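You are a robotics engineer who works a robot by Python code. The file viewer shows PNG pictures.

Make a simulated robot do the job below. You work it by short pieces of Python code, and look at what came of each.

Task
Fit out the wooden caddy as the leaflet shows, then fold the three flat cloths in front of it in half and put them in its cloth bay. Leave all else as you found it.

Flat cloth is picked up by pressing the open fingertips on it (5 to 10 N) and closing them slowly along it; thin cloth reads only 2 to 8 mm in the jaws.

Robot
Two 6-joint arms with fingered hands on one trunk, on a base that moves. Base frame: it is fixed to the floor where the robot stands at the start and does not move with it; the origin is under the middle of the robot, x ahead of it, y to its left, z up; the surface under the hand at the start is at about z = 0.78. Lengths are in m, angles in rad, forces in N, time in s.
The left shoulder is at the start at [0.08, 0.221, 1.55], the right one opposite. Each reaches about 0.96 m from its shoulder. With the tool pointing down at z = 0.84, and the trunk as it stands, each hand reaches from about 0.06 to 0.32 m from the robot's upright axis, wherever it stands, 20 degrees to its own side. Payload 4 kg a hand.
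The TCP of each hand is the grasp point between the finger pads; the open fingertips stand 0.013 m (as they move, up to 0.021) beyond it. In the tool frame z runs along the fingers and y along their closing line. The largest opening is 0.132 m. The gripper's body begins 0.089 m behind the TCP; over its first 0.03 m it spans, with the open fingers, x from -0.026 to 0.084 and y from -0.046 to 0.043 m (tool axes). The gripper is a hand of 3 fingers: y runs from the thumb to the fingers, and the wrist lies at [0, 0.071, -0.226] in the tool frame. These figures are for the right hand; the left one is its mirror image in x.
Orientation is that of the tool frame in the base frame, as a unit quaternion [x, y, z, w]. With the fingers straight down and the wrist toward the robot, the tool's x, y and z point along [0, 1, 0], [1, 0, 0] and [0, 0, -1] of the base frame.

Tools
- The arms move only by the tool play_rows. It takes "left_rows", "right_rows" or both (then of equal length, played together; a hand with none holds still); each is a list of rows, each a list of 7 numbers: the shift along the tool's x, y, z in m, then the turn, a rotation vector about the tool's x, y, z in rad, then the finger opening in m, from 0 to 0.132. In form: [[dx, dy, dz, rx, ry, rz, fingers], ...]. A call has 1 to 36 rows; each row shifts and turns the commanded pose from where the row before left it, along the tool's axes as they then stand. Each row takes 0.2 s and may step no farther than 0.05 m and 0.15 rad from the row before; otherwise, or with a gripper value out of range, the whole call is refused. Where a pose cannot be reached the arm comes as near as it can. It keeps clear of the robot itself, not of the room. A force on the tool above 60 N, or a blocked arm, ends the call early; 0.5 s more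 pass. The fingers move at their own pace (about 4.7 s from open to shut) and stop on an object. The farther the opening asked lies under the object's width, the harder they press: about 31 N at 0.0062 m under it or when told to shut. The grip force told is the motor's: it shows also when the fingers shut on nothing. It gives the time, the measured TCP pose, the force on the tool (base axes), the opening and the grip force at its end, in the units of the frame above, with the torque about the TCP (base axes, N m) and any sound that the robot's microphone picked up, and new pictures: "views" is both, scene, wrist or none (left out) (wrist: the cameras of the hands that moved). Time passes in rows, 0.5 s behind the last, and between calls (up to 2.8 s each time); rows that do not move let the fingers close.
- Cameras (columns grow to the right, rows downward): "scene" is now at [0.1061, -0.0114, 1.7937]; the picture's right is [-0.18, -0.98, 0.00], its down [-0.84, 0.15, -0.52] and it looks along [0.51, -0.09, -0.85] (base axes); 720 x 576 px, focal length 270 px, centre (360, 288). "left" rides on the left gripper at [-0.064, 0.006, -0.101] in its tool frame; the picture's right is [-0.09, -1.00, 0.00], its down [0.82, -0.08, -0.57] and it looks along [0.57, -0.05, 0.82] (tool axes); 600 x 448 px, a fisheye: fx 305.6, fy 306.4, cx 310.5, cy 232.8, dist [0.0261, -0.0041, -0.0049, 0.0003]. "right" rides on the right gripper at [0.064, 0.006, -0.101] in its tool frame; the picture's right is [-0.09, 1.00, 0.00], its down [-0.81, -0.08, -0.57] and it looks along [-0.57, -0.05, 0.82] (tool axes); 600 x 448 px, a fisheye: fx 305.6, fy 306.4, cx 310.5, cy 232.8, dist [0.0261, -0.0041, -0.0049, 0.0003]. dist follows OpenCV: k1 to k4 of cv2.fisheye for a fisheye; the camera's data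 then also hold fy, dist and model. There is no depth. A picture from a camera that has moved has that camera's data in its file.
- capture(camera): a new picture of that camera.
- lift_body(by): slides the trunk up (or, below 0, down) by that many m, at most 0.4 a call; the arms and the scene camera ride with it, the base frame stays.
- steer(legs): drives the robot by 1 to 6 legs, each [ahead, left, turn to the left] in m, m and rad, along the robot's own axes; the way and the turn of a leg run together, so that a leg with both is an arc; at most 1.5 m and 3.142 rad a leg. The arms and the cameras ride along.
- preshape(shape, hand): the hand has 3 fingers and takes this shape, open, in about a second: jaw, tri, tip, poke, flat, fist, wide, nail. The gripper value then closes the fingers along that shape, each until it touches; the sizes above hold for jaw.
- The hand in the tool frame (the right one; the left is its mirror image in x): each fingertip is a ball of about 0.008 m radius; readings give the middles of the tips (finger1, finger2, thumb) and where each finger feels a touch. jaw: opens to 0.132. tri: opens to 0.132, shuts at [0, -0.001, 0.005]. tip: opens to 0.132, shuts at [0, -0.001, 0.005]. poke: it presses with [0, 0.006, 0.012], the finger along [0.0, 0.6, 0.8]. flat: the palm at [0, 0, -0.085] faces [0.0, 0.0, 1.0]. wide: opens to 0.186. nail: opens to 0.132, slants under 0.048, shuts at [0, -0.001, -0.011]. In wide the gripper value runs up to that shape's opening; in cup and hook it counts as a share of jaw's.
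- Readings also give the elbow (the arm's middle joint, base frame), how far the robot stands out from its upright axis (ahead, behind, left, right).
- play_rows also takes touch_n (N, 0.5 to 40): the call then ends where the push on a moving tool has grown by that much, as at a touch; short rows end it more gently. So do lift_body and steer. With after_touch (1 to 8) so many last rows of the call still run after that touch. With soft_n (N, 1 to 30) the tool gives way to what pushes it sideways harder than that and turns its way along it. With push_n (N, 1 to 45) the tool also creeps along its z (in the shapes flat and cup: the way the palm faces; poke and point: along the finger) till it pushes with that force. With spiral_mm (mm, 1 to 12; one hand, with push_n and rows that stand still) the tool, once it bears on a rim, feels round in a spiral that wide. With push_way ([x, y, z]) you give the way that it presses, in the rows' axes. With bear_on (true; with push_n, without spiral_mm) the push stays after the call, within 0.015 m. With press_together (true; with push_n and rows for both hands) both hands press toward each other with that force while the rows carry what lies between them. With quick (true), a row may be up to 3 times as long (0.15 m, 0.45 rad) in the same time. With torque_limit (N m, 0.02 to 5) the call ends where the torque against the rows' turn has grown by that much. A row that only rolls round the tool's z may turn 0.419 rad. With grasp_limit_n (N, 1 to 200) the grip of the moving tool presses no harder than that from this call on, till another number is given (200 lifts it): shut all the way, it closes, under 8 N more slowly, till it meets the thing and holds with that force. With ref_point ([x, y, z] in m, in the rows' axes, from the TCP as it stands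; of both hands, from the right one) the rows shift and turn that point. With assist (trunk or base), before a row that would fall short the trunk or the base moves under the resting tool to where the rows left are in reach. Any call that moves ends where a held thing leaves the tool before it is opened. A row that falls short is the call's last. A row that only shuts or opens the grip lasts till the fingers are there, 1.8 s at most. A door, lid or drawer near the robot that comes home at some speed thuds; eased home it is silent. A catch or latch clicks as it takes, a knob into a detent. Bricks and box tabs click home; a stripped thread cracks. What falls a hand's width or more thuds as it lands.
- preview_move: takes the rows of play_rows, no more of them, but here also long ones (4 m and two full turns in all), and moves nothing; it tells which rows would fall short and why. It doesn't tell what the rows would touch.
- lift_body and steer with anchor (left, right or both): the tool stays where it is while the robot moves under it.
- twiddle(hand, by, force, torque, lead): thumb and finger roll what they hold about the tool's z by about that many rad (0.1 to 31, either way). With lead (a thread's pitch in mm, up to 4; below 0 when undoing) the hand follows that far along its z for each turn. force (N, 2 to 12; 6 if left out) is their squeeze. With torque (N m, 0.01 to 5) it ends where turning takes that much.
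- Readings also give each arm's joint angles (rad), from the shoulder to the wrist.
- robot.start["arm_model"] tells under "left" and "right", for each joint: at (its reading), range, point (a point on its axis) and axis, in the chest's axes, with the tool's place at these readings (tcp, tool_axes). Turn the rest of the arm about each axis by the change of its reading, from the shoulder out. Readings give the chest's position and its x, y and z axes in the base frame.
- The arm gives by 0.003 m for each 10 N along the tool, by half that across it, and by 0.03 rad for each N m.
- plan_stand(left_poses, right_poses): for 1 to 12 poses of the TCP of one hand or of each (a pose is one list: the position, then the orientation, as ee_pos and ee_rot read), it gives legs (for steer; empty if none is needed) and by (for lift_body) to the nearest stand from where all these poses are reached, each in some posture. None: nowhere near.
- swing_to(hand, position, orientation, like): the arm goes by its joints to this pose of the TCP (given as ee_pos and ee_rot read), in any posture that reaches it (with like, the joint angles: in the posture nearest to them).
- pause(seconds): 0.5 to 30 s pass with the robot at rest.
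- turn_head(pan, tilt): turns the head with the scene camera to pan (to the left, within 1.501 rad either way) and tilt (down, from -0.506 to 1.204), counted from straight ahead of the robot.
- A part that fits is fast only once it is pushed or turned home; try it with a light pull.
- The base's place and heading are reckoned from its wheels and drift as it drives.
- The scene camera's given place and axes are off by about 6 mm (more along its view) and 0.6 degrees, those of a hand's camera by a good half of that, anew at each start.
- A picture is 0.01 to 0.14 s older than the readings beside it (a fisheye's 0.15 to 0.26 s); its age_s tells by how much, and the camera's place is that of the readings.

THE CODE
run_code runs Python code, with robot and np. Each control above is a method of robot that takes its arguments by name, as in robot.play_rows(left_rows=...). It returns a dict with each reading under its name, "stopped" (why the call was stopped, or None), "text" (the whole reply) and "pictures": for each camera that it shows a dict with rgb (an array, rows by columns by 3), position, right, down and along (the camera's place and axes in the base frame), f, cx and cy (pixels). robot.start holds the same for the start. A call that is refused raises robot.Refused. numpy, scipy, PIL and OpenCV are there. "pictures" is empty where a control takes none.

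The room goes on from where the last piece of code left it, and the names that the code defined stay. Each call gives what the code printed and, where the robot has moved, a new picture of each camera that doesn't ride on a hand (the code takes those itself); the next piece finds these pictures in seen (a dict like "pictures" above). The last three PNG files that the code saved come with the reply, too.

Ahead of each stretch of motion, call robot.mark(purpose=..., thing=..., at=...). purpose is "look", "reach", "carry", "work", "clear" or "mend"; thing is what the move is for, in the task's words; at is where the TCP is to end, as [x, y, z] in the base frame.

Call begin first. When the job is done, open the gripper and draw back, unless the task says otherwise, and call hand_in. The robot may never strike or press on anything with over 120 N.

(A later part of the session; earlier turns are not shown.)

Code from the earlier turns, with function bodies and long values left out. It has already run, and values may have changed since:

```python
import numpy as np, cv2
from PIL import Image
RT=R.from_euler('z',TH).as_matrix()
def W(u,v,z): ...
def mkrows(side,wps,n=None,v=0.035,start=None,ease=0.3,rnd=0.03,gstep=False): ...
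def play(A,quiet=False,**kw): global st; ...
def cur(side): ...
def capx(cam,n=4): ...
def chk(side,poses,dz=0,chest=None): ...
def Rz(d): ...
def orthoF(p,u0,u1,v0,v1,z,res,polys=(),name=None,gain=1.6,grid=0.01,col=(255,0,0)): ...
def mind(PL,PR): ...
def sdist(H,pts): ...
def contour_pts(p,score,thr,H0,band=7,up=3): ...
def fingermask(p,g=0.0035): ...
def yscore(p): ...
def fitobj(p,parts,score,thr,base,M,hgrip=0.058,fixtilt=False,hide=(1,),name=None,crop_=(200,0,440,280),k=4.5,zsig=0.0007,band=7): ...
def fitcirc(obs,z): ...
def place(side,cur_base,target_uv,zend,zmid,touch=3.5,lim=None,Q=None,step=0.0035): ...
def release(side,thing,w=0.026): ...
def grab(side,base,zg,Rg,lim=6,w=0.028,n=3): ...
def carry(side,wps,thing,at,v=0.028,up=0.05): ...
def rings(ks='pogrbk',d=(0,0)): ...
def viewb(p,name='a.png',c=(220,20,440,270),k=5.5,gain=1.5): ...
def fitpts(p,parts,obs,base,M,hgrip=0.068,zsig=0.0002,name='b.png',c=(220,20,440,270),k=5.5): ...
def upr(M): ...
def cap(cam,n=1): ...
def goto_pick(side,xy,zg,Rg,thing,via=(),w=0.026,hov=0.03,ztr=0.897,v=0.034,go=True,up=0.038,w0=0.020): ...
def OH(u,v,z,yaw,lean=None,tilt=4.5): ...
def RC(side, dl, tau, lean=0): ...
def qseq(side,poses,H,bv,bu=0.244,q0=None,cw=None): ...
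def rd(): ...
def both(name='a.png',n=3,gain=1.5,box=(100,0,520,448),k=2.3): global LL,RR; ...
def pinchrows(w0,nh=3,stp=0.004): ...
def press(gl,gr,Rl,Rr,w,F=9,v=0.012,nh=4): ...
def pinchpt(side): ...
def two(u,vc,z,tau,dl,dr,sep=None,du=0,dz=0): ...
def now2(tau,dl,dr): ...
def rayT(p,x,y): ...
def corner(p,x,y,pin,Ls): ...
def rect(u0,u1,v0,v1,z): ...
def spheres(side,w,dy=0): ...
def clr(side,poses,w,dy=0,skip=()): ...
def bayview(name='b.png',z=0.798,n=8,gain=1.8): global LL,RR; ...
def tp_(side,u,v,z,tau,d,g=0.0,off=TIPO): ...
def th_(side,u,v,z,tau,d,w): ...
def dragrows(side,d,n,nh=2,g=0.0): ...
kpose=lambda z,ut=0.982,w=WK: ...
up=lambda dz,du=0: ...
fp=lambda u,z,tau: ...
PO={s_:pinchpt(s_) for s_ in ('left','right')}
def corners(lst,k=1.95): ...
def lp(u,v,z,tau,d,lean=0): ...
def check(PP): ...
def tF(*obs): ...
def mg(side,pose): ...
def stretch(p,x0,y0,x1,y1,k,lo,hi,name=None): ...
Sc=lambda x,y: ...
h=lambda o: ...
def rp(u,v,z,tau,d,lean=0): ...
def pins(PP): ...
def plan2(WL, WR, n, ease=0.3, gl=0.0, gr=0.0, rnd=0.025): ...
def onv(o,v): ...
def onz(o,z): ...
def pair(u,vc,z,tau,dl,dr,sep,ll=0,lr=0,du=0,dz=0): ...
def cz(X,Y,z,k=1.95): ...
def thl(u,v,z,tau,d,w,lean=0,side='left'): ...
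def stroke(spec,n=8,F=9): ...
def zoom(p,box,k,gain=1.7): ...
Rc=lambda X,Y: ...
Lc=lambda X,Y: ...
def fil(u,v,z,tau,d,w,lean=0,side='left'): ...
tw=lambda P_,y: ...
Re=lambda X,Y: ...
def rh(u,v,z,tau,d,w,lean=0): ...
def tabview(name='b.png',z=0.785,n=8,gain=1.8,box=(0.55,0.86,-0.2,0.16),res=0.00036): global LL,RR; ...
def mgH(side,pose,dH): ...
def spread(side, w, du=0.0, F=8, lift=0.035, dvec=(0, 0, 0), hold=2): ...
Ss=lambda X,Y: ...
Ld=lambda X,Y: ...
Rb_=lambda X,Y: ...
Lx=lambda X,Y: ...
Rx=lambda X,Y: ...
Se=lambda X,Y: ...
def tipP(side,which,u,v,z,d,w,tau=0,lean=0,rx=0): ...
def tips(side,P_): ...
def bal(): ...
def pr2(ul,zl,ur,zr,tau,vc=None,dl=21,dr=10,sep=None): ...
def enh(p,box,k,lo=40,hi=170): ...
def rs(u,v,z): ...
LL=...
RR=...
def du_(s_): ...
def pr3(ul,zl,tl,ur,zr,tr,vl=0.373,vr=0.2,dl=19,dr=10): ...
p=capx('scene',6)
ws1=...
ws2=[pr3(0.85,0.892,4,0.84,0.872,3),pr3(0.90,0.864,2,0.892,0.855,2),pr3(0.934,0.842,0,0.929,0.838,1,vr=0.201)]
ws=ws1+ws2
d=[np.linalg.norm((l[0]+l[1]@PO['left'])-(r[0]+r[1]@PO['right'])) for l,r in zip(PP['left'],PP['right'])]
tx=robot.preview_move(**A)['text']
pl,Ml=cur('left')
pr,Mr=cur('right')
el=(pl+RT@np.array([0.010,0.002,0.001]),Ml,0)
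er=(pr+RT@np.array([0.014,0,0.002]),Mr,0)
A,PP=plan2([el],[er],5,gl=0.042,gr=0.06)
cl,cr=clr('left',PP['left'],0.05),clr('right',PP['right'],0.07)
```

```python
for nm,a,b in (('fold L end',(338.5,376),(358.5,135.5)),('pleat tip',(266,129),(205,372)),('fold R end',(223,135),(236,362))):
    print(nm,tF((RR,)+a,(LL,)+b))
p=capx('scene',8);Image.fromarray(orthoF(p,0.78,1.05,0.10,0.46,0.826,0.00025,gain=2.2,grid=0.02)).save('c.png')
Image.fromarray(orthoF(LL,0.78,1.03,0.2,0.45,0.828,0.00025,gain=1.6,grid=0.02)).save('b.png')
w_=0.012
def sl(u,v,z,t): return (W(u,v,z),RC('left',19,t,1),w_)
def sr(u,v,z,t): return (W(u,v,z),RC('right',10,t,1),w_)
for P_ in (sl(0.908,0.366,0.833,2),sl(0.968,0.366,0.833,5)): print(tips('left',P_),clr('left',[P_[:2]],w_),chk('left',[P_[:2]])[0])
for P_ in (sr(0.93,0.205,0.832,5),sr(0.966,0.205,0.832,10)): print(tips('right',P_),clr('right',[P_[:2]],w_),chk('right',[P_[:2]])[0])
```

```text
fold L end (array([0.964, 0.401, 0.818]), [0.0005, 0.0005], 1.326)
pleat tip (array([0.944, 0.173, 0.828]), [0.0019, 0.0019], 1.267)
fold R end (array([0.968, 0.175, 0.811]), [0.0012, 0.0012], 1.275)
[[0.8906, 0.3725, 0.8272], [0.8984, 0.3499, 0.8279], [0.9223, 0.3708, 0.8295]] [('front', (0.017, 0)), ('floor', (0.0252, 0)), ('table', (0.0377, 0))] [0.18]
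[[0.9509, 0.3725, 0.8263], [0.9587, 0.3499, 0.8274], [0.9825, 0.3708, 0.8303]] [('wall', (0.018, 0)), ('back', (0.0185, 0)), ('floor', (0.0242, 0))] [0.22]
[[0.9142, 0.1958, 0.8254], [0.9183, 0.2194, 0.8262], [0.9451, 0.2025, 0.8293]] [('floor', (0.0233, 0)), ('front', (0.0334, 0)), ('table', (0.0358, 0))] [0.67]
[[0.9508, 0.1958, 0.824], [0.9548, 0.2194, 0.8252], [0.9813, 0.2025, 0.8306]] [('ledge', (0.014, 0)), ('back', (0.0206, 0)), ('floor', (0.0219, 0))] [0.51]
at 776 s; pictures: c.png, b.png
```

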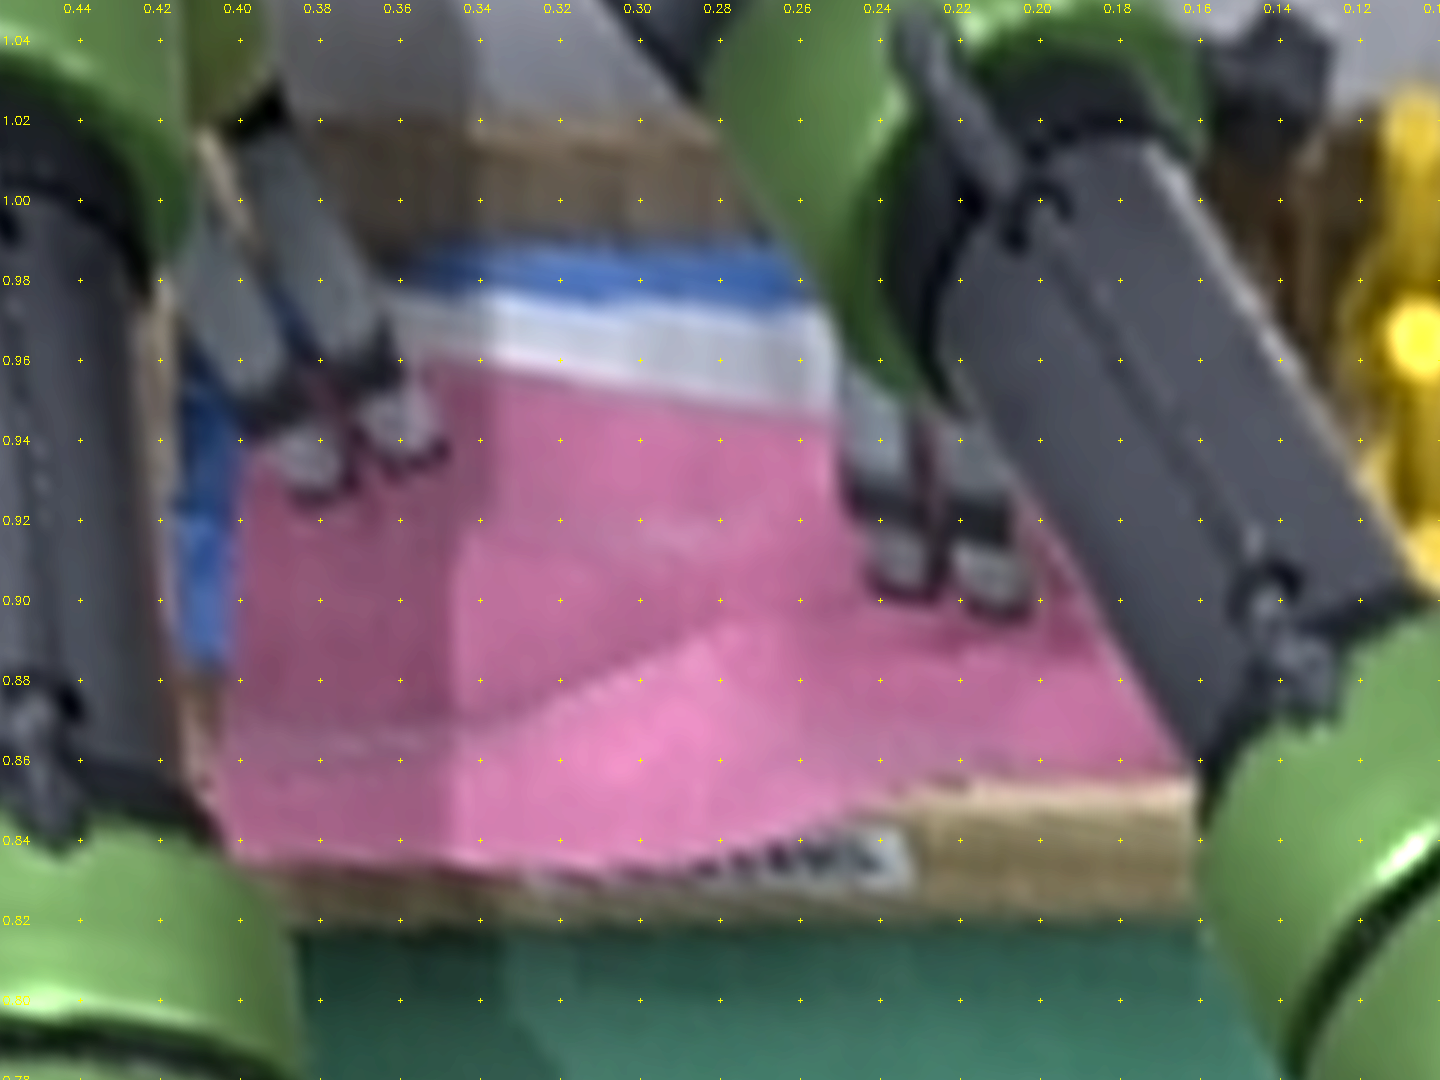

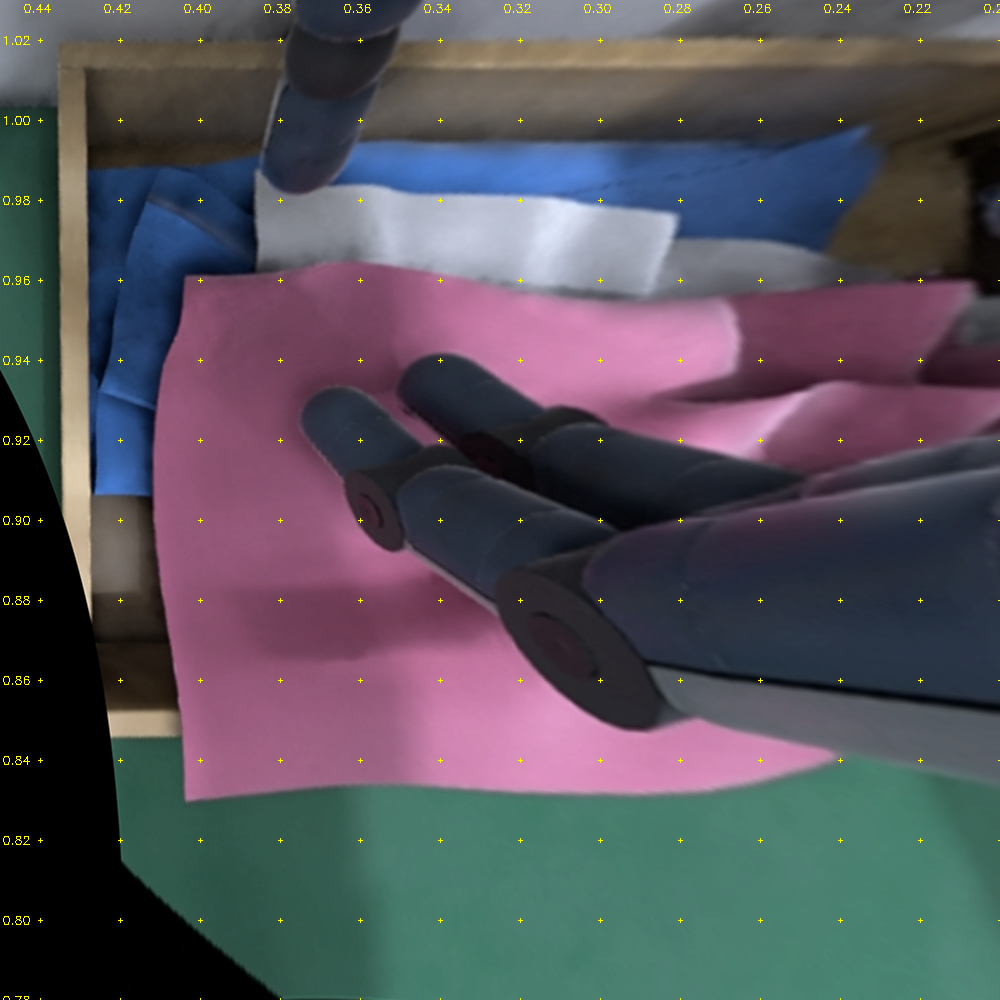

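```python
WL1=[sl(0.945,0.370,0.858,2),sl(0.908,0.366,0.852,1)];WR1=[sr(0.936,0.206,0.856,3),sr(0.93,0.205,0.852,4)]
A1,PP1=plan2(WL1,WR1,9,gl=w_,gr=w_,rnd=0.01)
WL2=[sl(0.906,0.366,0.8335,1),sl(0.915,0.366,0.8328,1),sl(0.962,0.366,0.8328,3),sl(0.965,0.366,0.845,4),sl(0.94,0.366,0.885,10)]
WR2=[sr(0.929,0.205,0.832,5),sr(0.935,0.205,0.831,5),sr(0.966,0.204,0.832,9),sr(0.967,0.204,0.845,10),sr(0.935,0.204,0.885,12)]
rl,PL=mkrows('left',WL2,22,start=WL1[-1][:2],rnd=0.004,ease=0.12);rr,PR=mkrows('right',WR2,22,start=WR1[-1][:2],rnd=0.004,ease=0.12)
for r_ in rl+rr: r_[6]=w_
A={'left_rows':A1['left_rows']+rl,'right_rows':A1['right_rows']+rr};PP={'left':PP1['left']+PL,'right':PP1['right']+PR};check(PP)
cl,cr=clr('left',PP['left'][5:],w_),clr('right',PP['right'][5:],0.02);print(cl,cr)
tx=robot.preview_move(**A)['text'];print(tx[:40])
if tx.startswith('every') and min(cl[0][1][0],cr[0][1][0])>0.005 and mind(PP['left'],PP['right']).min()>=0.14:
    robot.mark(purpose='work',thing='pink cloth',at=[float(x) for x in WL2[2][0]])
    play(A,quiet=True);rd()
    both('a.png',n=5,gain=1.7,box=(100,0,600,448),k=1.95)
    bayview('b.png',0.818)
```

```text
left [0.18 0.18 0.18 0.18 0.17 0.17 0.17 0.17 0.17 0.17 0.17 0.18 0.18 0.18 0.19 0.19 0.2  0.2  0.2  0.21 0.21 0.21 0.21 0.21 0.2  0.2  0.2  0.2  0.2  0.19 0.19] dq 0.04 [ 0.03  0.39  0.    1.52 -0.19 -1.06 -2.81]
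right [0.62 0.64 0.68 0.7  0.71 0.72 0.73 0.73 0.74 0.73 0.72 0.71 0.7  0.66 0.63 0.61 0.58 0.55 0.52 0.53 0.56 0.6  0.65 0.7  0.74 0.78 0.78 0.77 0.76 0.75 0.75] dq 0.05 [-0.58  0.62  0.    1.13 -0.63 -1.07 -2.25]
arms [0.15 0.15 0.14 0.14 0.14 0.14 0.13 0.13 0.13 0.13 0.13 0.13 0.13 0.13 0.13 0.13 0.13 0.14 0.14 0.14 0.14 0.14 0.14 0.14 0.14 0.14 0.14 0.14 0.14 0.14 0.14]
[('front', (0.0181, 7)), ('wall', (0.0209, 17)), ('back', (0.0247, 15))] [('ledge', (0.0055, 16)), ('back', (0.0193, 14)), ('wall', (0.0193, 15))]
every row is in reach
left fingertips at
at 776 s; pictures: scene
```

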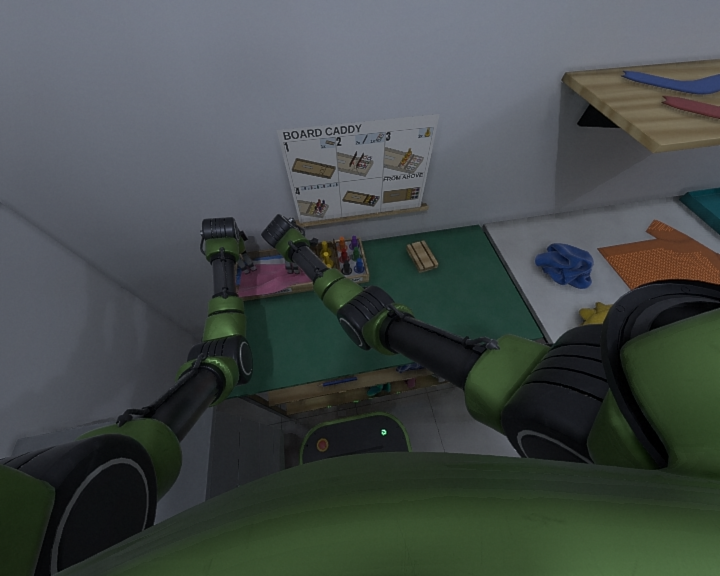

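```python
def sl(u,v,z,t): return (W(u,v,z),RC('left',19,t,3),w_)
def sr(u,v,z,t): return (W(u,v,z),RC('right',10,t,3),w_)
WL1=[sl(0.945,0.372,0.858,2),sl(0.908,0.371,0.852,1)];WR1=[sr(0.936,0.206,0.856,3),sr(0.93,0.205,0.852,4)]
A1,PP1=plan2(WL1,WR1,9,gl=w_,gr=w_,rnd=0.01)
WL2=[sl(0.906,0.371,0.8338,1),sl(0.915,0.371,0.833,1),sl(0.962,0.371,0.833,3),sl(0.965,0.371,0.845,4),sl(0.94,0.371,0.885,10)]
WR2=[sr(0.928,0.205,0.8325,5),sr(0.934,0.205,0.8315,6),sr(0.964,0.204,0.8325,10),sr(0.964,0.204,0.845,12),sr(0.932,0.204,0.885,13)]
rl,PL=mkrows('left',WL2,22,start=WL1[-1][:2],rnd=0.004,ease=0.12);rr,PR=mkrows('right',WR2,22,start=WR1[-1][:2],rnd=0.004,ease=0.12)
for r_ in rl+rr: r_[6]=w_
A={'left_rows':A1['left_rows']+rl,'right_rows':A1['right_rows']+rr};PP={'left':PP1['left']+PL,'right':PP1['right']+PR};print(mind(PP['left'],PP['right']))
cl,cr=clr('left',PP['left'][5:],w_),clr('right',PP['right'][5:],0.02);print(cl,cr)
tx=robot.preview_move(**A)['text'];print(tx[:40])
if tx.startswith('every') and min(cl[0][1][0],cr[0][1][0])>0.005 and mind(PP['left'],PP['right']).min()>=0.14:
    robot.mark(purpose='work',thing='pink cloth',at=[float(x) for x in WL2[2][0]])
    play(A,quiet=True);rd()
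    both('a.png',n=5,gain=1.7,box=(100,0,600,448),k=1.95)
    bayview('b.png',0.818)
```

```text
[0.15 0.15 0.15 0.15 0.15 0.15 0.15 0.15 0.15 0.15 0.15 0.15 0.15 0.15 0.15 0.15 0.16 0.16 0.16 0.16 0.16 0.15 0.15 0.15 0.15 0.16 0.16 0.16 0.16 0.16 0.16]
[('front', (0.018, 7)), ('wall', (0.0215, 17)), ('floor', (0.0245, 14))] [('ledge', (0.009, 17)), ('back', (0.0215, 13)), ('floor', (0.0215, 12))]
every row is in reach
left fingertips at
left [0.9395 0.3718 0.885 ] F [0.4, -0.9, 0.4] w 0.0121 gf 0.1 touch None tips [[-0.0118, 0.0147, 0.0051], [0.0121, 0.014, 0.0049], [-0.0002, -0.0151, 0.0033]]
right [0.9328 0.204  0.8851] F [-0.1, -0.5, 1.2] w 0.0121 gf 0.0 touch None tips [[0.0124, 0.0136, 0.005], [-0.0114, 0.0141, 0.0044], [-0.0003, -0.0155, 0.0039]]
stopped None 782.9
at 783 s; pictures: scene, a.png, b.png
```

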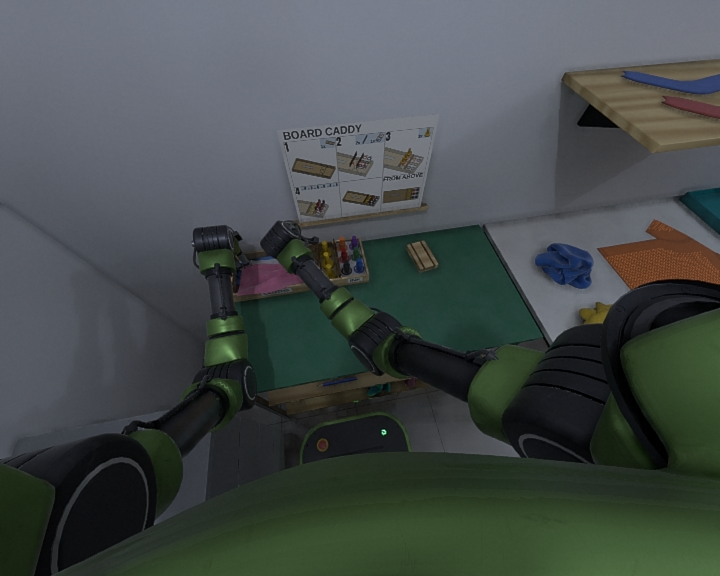

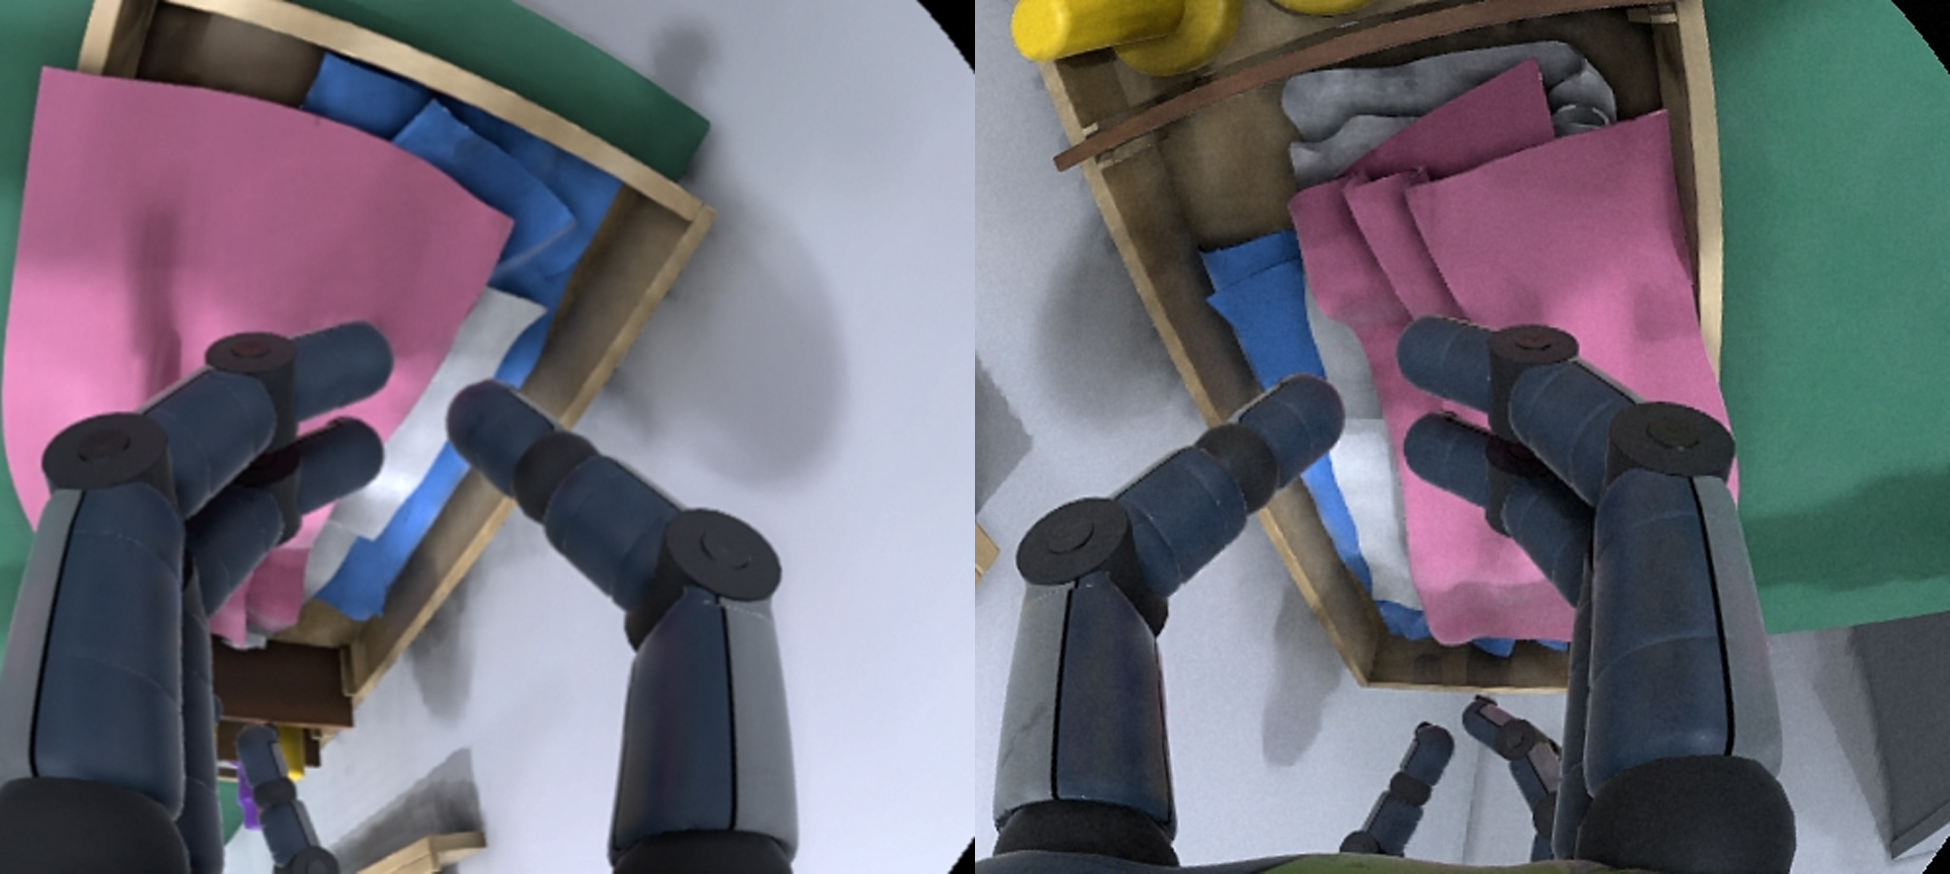

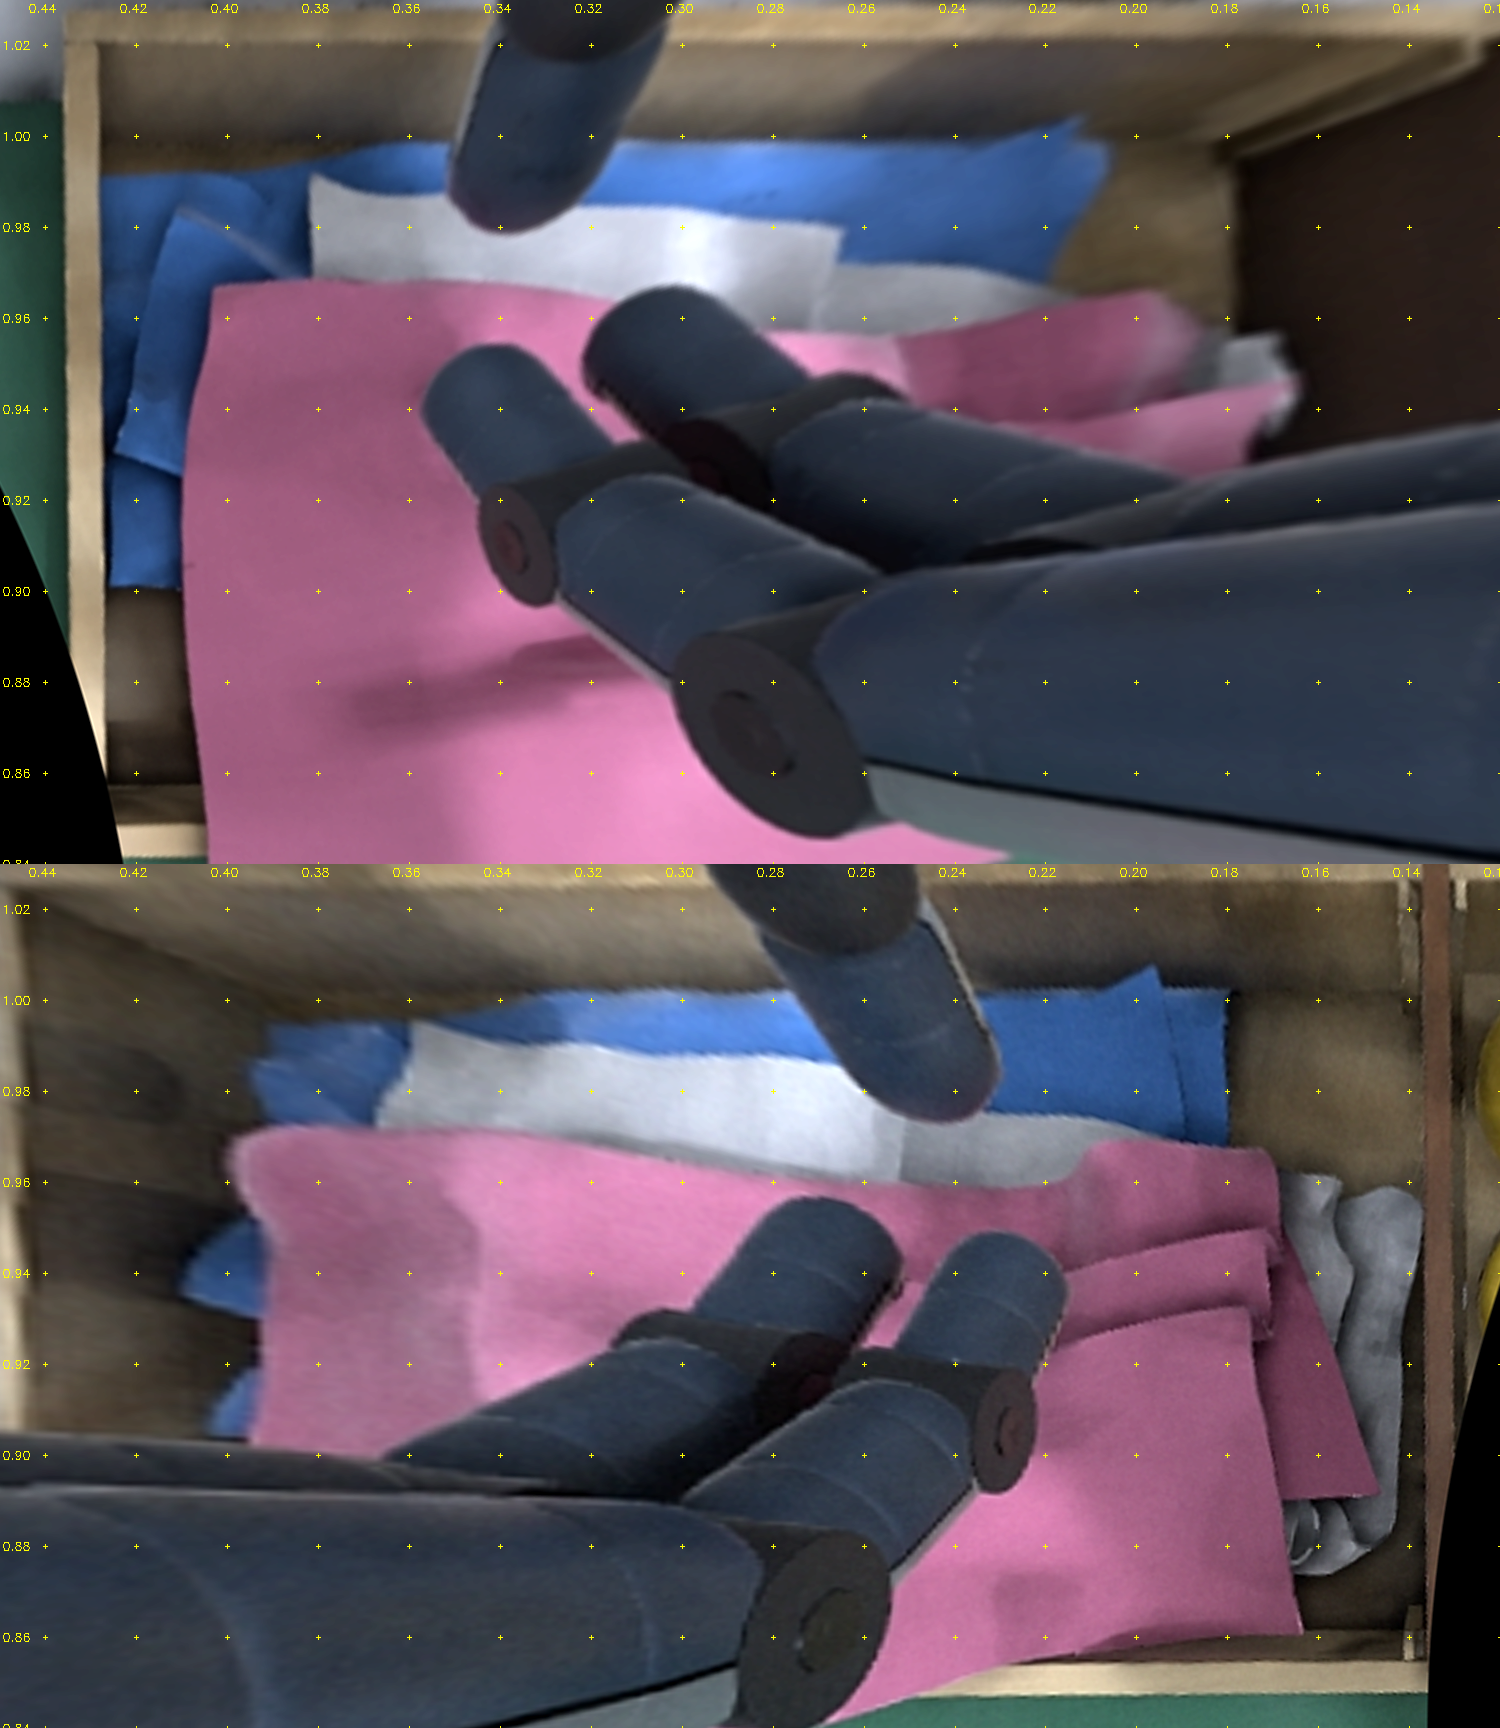

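```python
WL2=[sl(0.912,0.371,0.852,2),sl(0.906,0.371,0.8275,0),sl(0.914,0.371,0.826,0),sl(0.962,0.371,0.826,2),sl(0.965,0.371,0.842,4),sl(0.935,0.371,0.885,10)]
WR2=[sr(0.922,0.205,0.852,5),sr(0.920,0.205,0.827,3),sr(0.927,0.205,0.826,4),sr(0.963,0.204,0.8265,8),sr(0.963,0.204,0.842,11),sr(0.928,0.204,0.885,13)]
print(tips('left',WL2[2]),tips('right',WR2[2]),tips('right',WR2[3]))
rl,PL=mkrows('left',WL2,28,rnd=0.004,ease=0.12);rr,PR=mkrows('right',WR2,28,rnd=0.004,ease=0.12)
for r_ in rl+rr: r_[6]=w_
A={'left_rows':rl,'right_rows':rr};PP={'left':PL,'right':PR};print(mind(PL,PR).min())
cl,cr=clr('left',PL,w_),clr('right',PR,w_);print(cl,cr)
tx=robot.preview_move(**A)['text'];print(tx[:40])
if tx.startswith('every') and min(cl[0][1][0],cr[0][1][0])>0.005 and mind(PL,PR).min()>=0.14:
    robot.mark(purpose='work',thing='pink cloth',at=[float(x) for x in WL2[3][0]])
    play(A,quiet=True);rd()
    both('a.png',n=5,gain=1.7,box=(100,0,600,448),k=1.95)
    bayview('b.png',0.818)
```

```text
[[0.8965, 0.3774, 0.8204], [0.9043, 0.3547, 0.8216], [0.9283, 0.3757, 0.822]] [[0.9111, 0.196, 0.8193], [0.9152, 0.2196, 0.8208], [0.9421, 0.2026, 0.823]] [[0.9476, 0.195, 0.8187], [0.9516, 0.2186, 0.8205], [0.9782, 0.2016, 0.8246]]
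0.15
[('front', (0.0143, 9)), ('floor', (0.0178, 16)), ('wall', (0.0212, 18))] [('ledge', (0.0115, 18)), ('floor', (0.0167, 15)), ('back', (0.0219, 16))]
every row is in reach
left fingertips at
left [0.935  0.3707 0.885 ] F [0.2, -1.0, -0.5] w 0.0121 gf 0.1 touch None tips [[-0.0118, 0.0147, 0.0051], [0.0123, 0.0139, 0.0063], [-0.0002, -0.0151, 0.0033]]
right [0.9271 0.2044 0.8851] F [-0.2, -0.9, 1.4] w 0.0121 gf 0.0 touch None tips [[0.0124, 0.0136, 0.005], [-0.0114, 0.0141, 0.0044], [-0.0003, -0.0155, 0.0039]]
stopped None 789.0
at 789 s; pictures: scene, a.png, b.png
```

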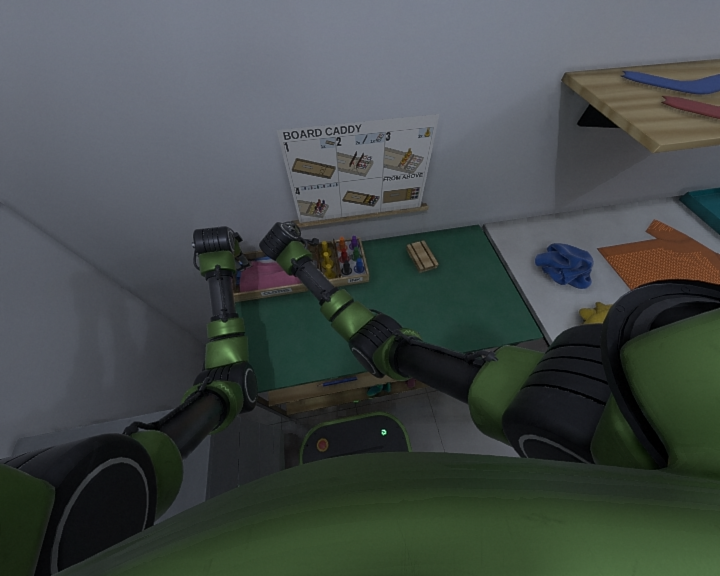

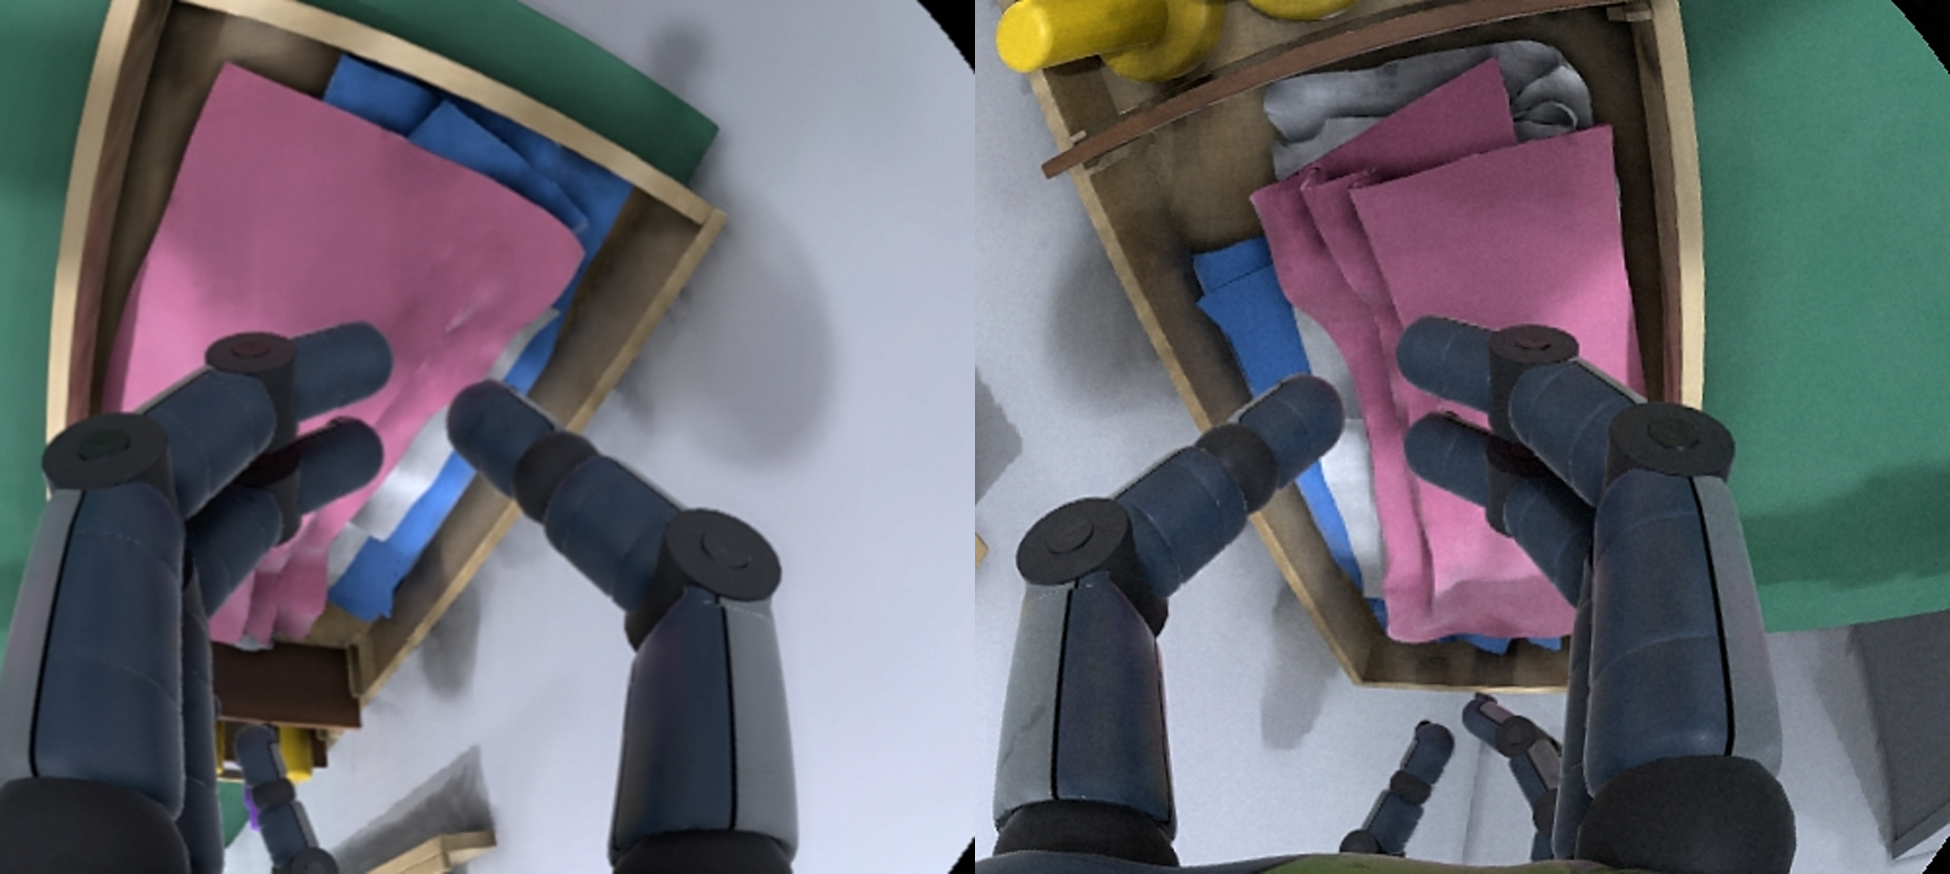

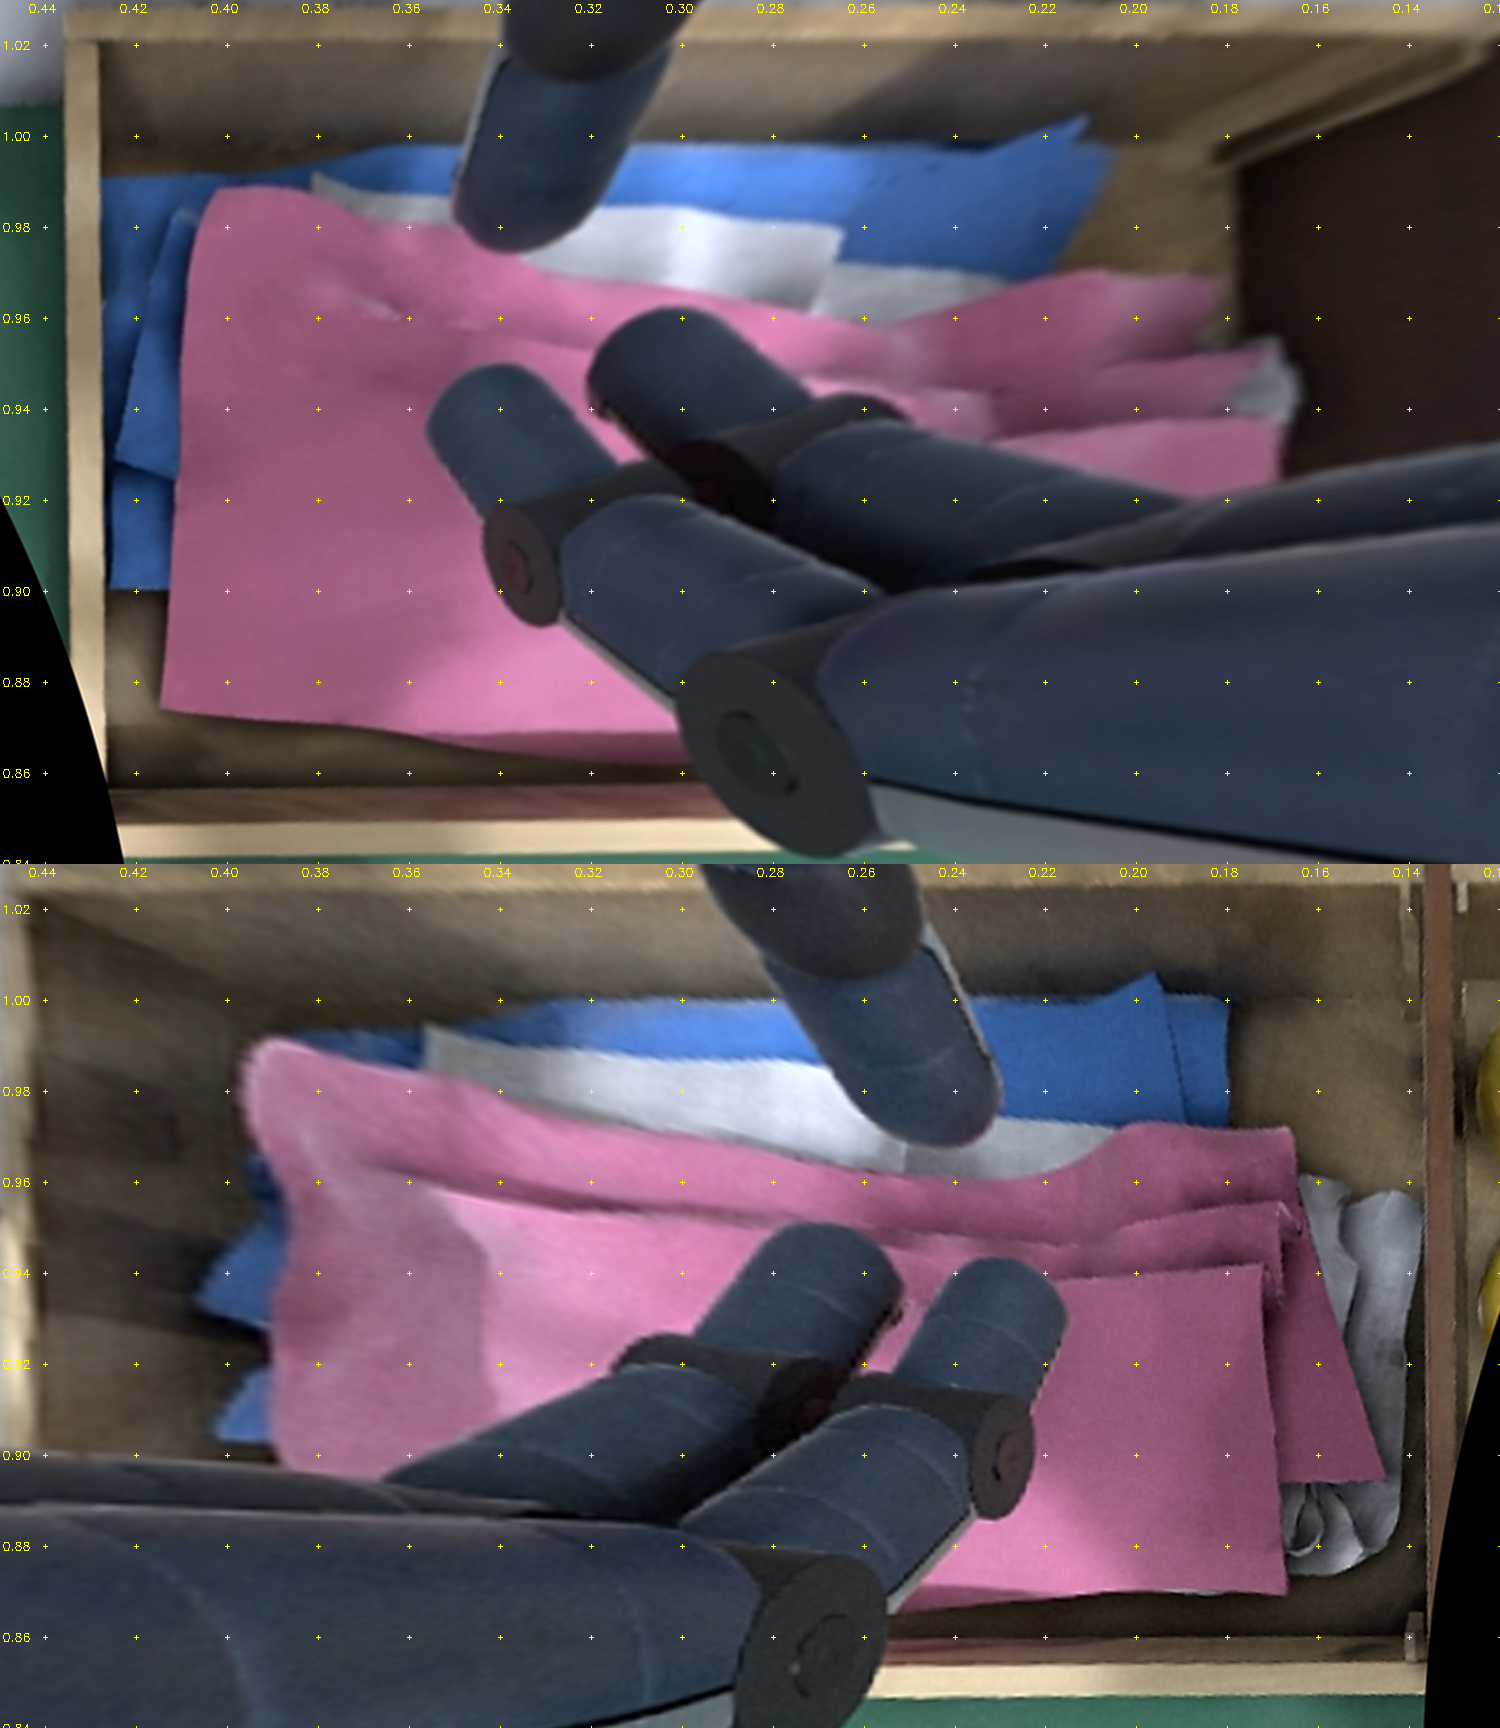

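```python
WR2=[sr(0.917,0.208,0.85,6),sr(0.916,0.209,0.8252,6),sr(0.921,0.206,0.8238,7),sr(0.946,0.192,0.8242,8),sr(0.948,0.191,0.84,10),sr(0.915,0.195,0.888,13)]
print(tips('right',WR2[2]),tips('right',WR2[3]))
rr,PR=mkrows('right',WR2,22,rnd=0.004,ease=0.15)
for r_ in rr: r_[6]=w_
pl,Ml=cur('left');md=mind([(pl,Ml)]*22,PR).min();cr=clr('right',PR,w_);print(md,cr)
tx=robot.preview_move(right_rows=rr)['text'];print(tx[:40])
if tx.startswith('every') and cr[0][1][0]>0.005 and md>=0.14:
    robot.mark(purpose='work',thing='pink cloth',at=[float(x) for x in WR2[3][0]])
    play({'right_rows':rr},quiet=True);rd()
    both('a.png',n=5,gain=1.7,box=(100,0,600,448),k=1.95)
    bayview('b.png',0.815)
```

```text
[[0.9055, 0.197, 0.8162], [0.9095, 0.2206, 0.818], [0.9362, 0.2036, 0.8216]] [[0.9306, 0.183, 0.8164], [0.9346, 0.2066, 0.8182], [0.9612, 0.1896, 0.8223]]
0.15 [('floor', (0.0142, 9)), ('front', (0.0183, 7)), ('ledge', (0.0252, 13))]
every row is in reach
right fingertips a
left [0.9348 0.3706 0.8852] F [0.2, -0.7, -0.6] w 0.0121 gf 0.0 touch None tips [[-0.0118, 0.0147, 0.0051], [0.0123, 0.0139, 0.0063], [-0.0002, -0.0151, 0.0033]]
right [0.9151 0.1944 0.8876] F [-0.3, -0.3, 1.1] w 0.0121 gf 0.2 touch None tips [[0.0124, 0.0136, 0.005], [-0.0114, 0.0141, 0.0044], [-0.0003, -0.0155, 0.0039]]
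stopped None 793.9
at 794 s; pictures: scene, a.png, b.png
```

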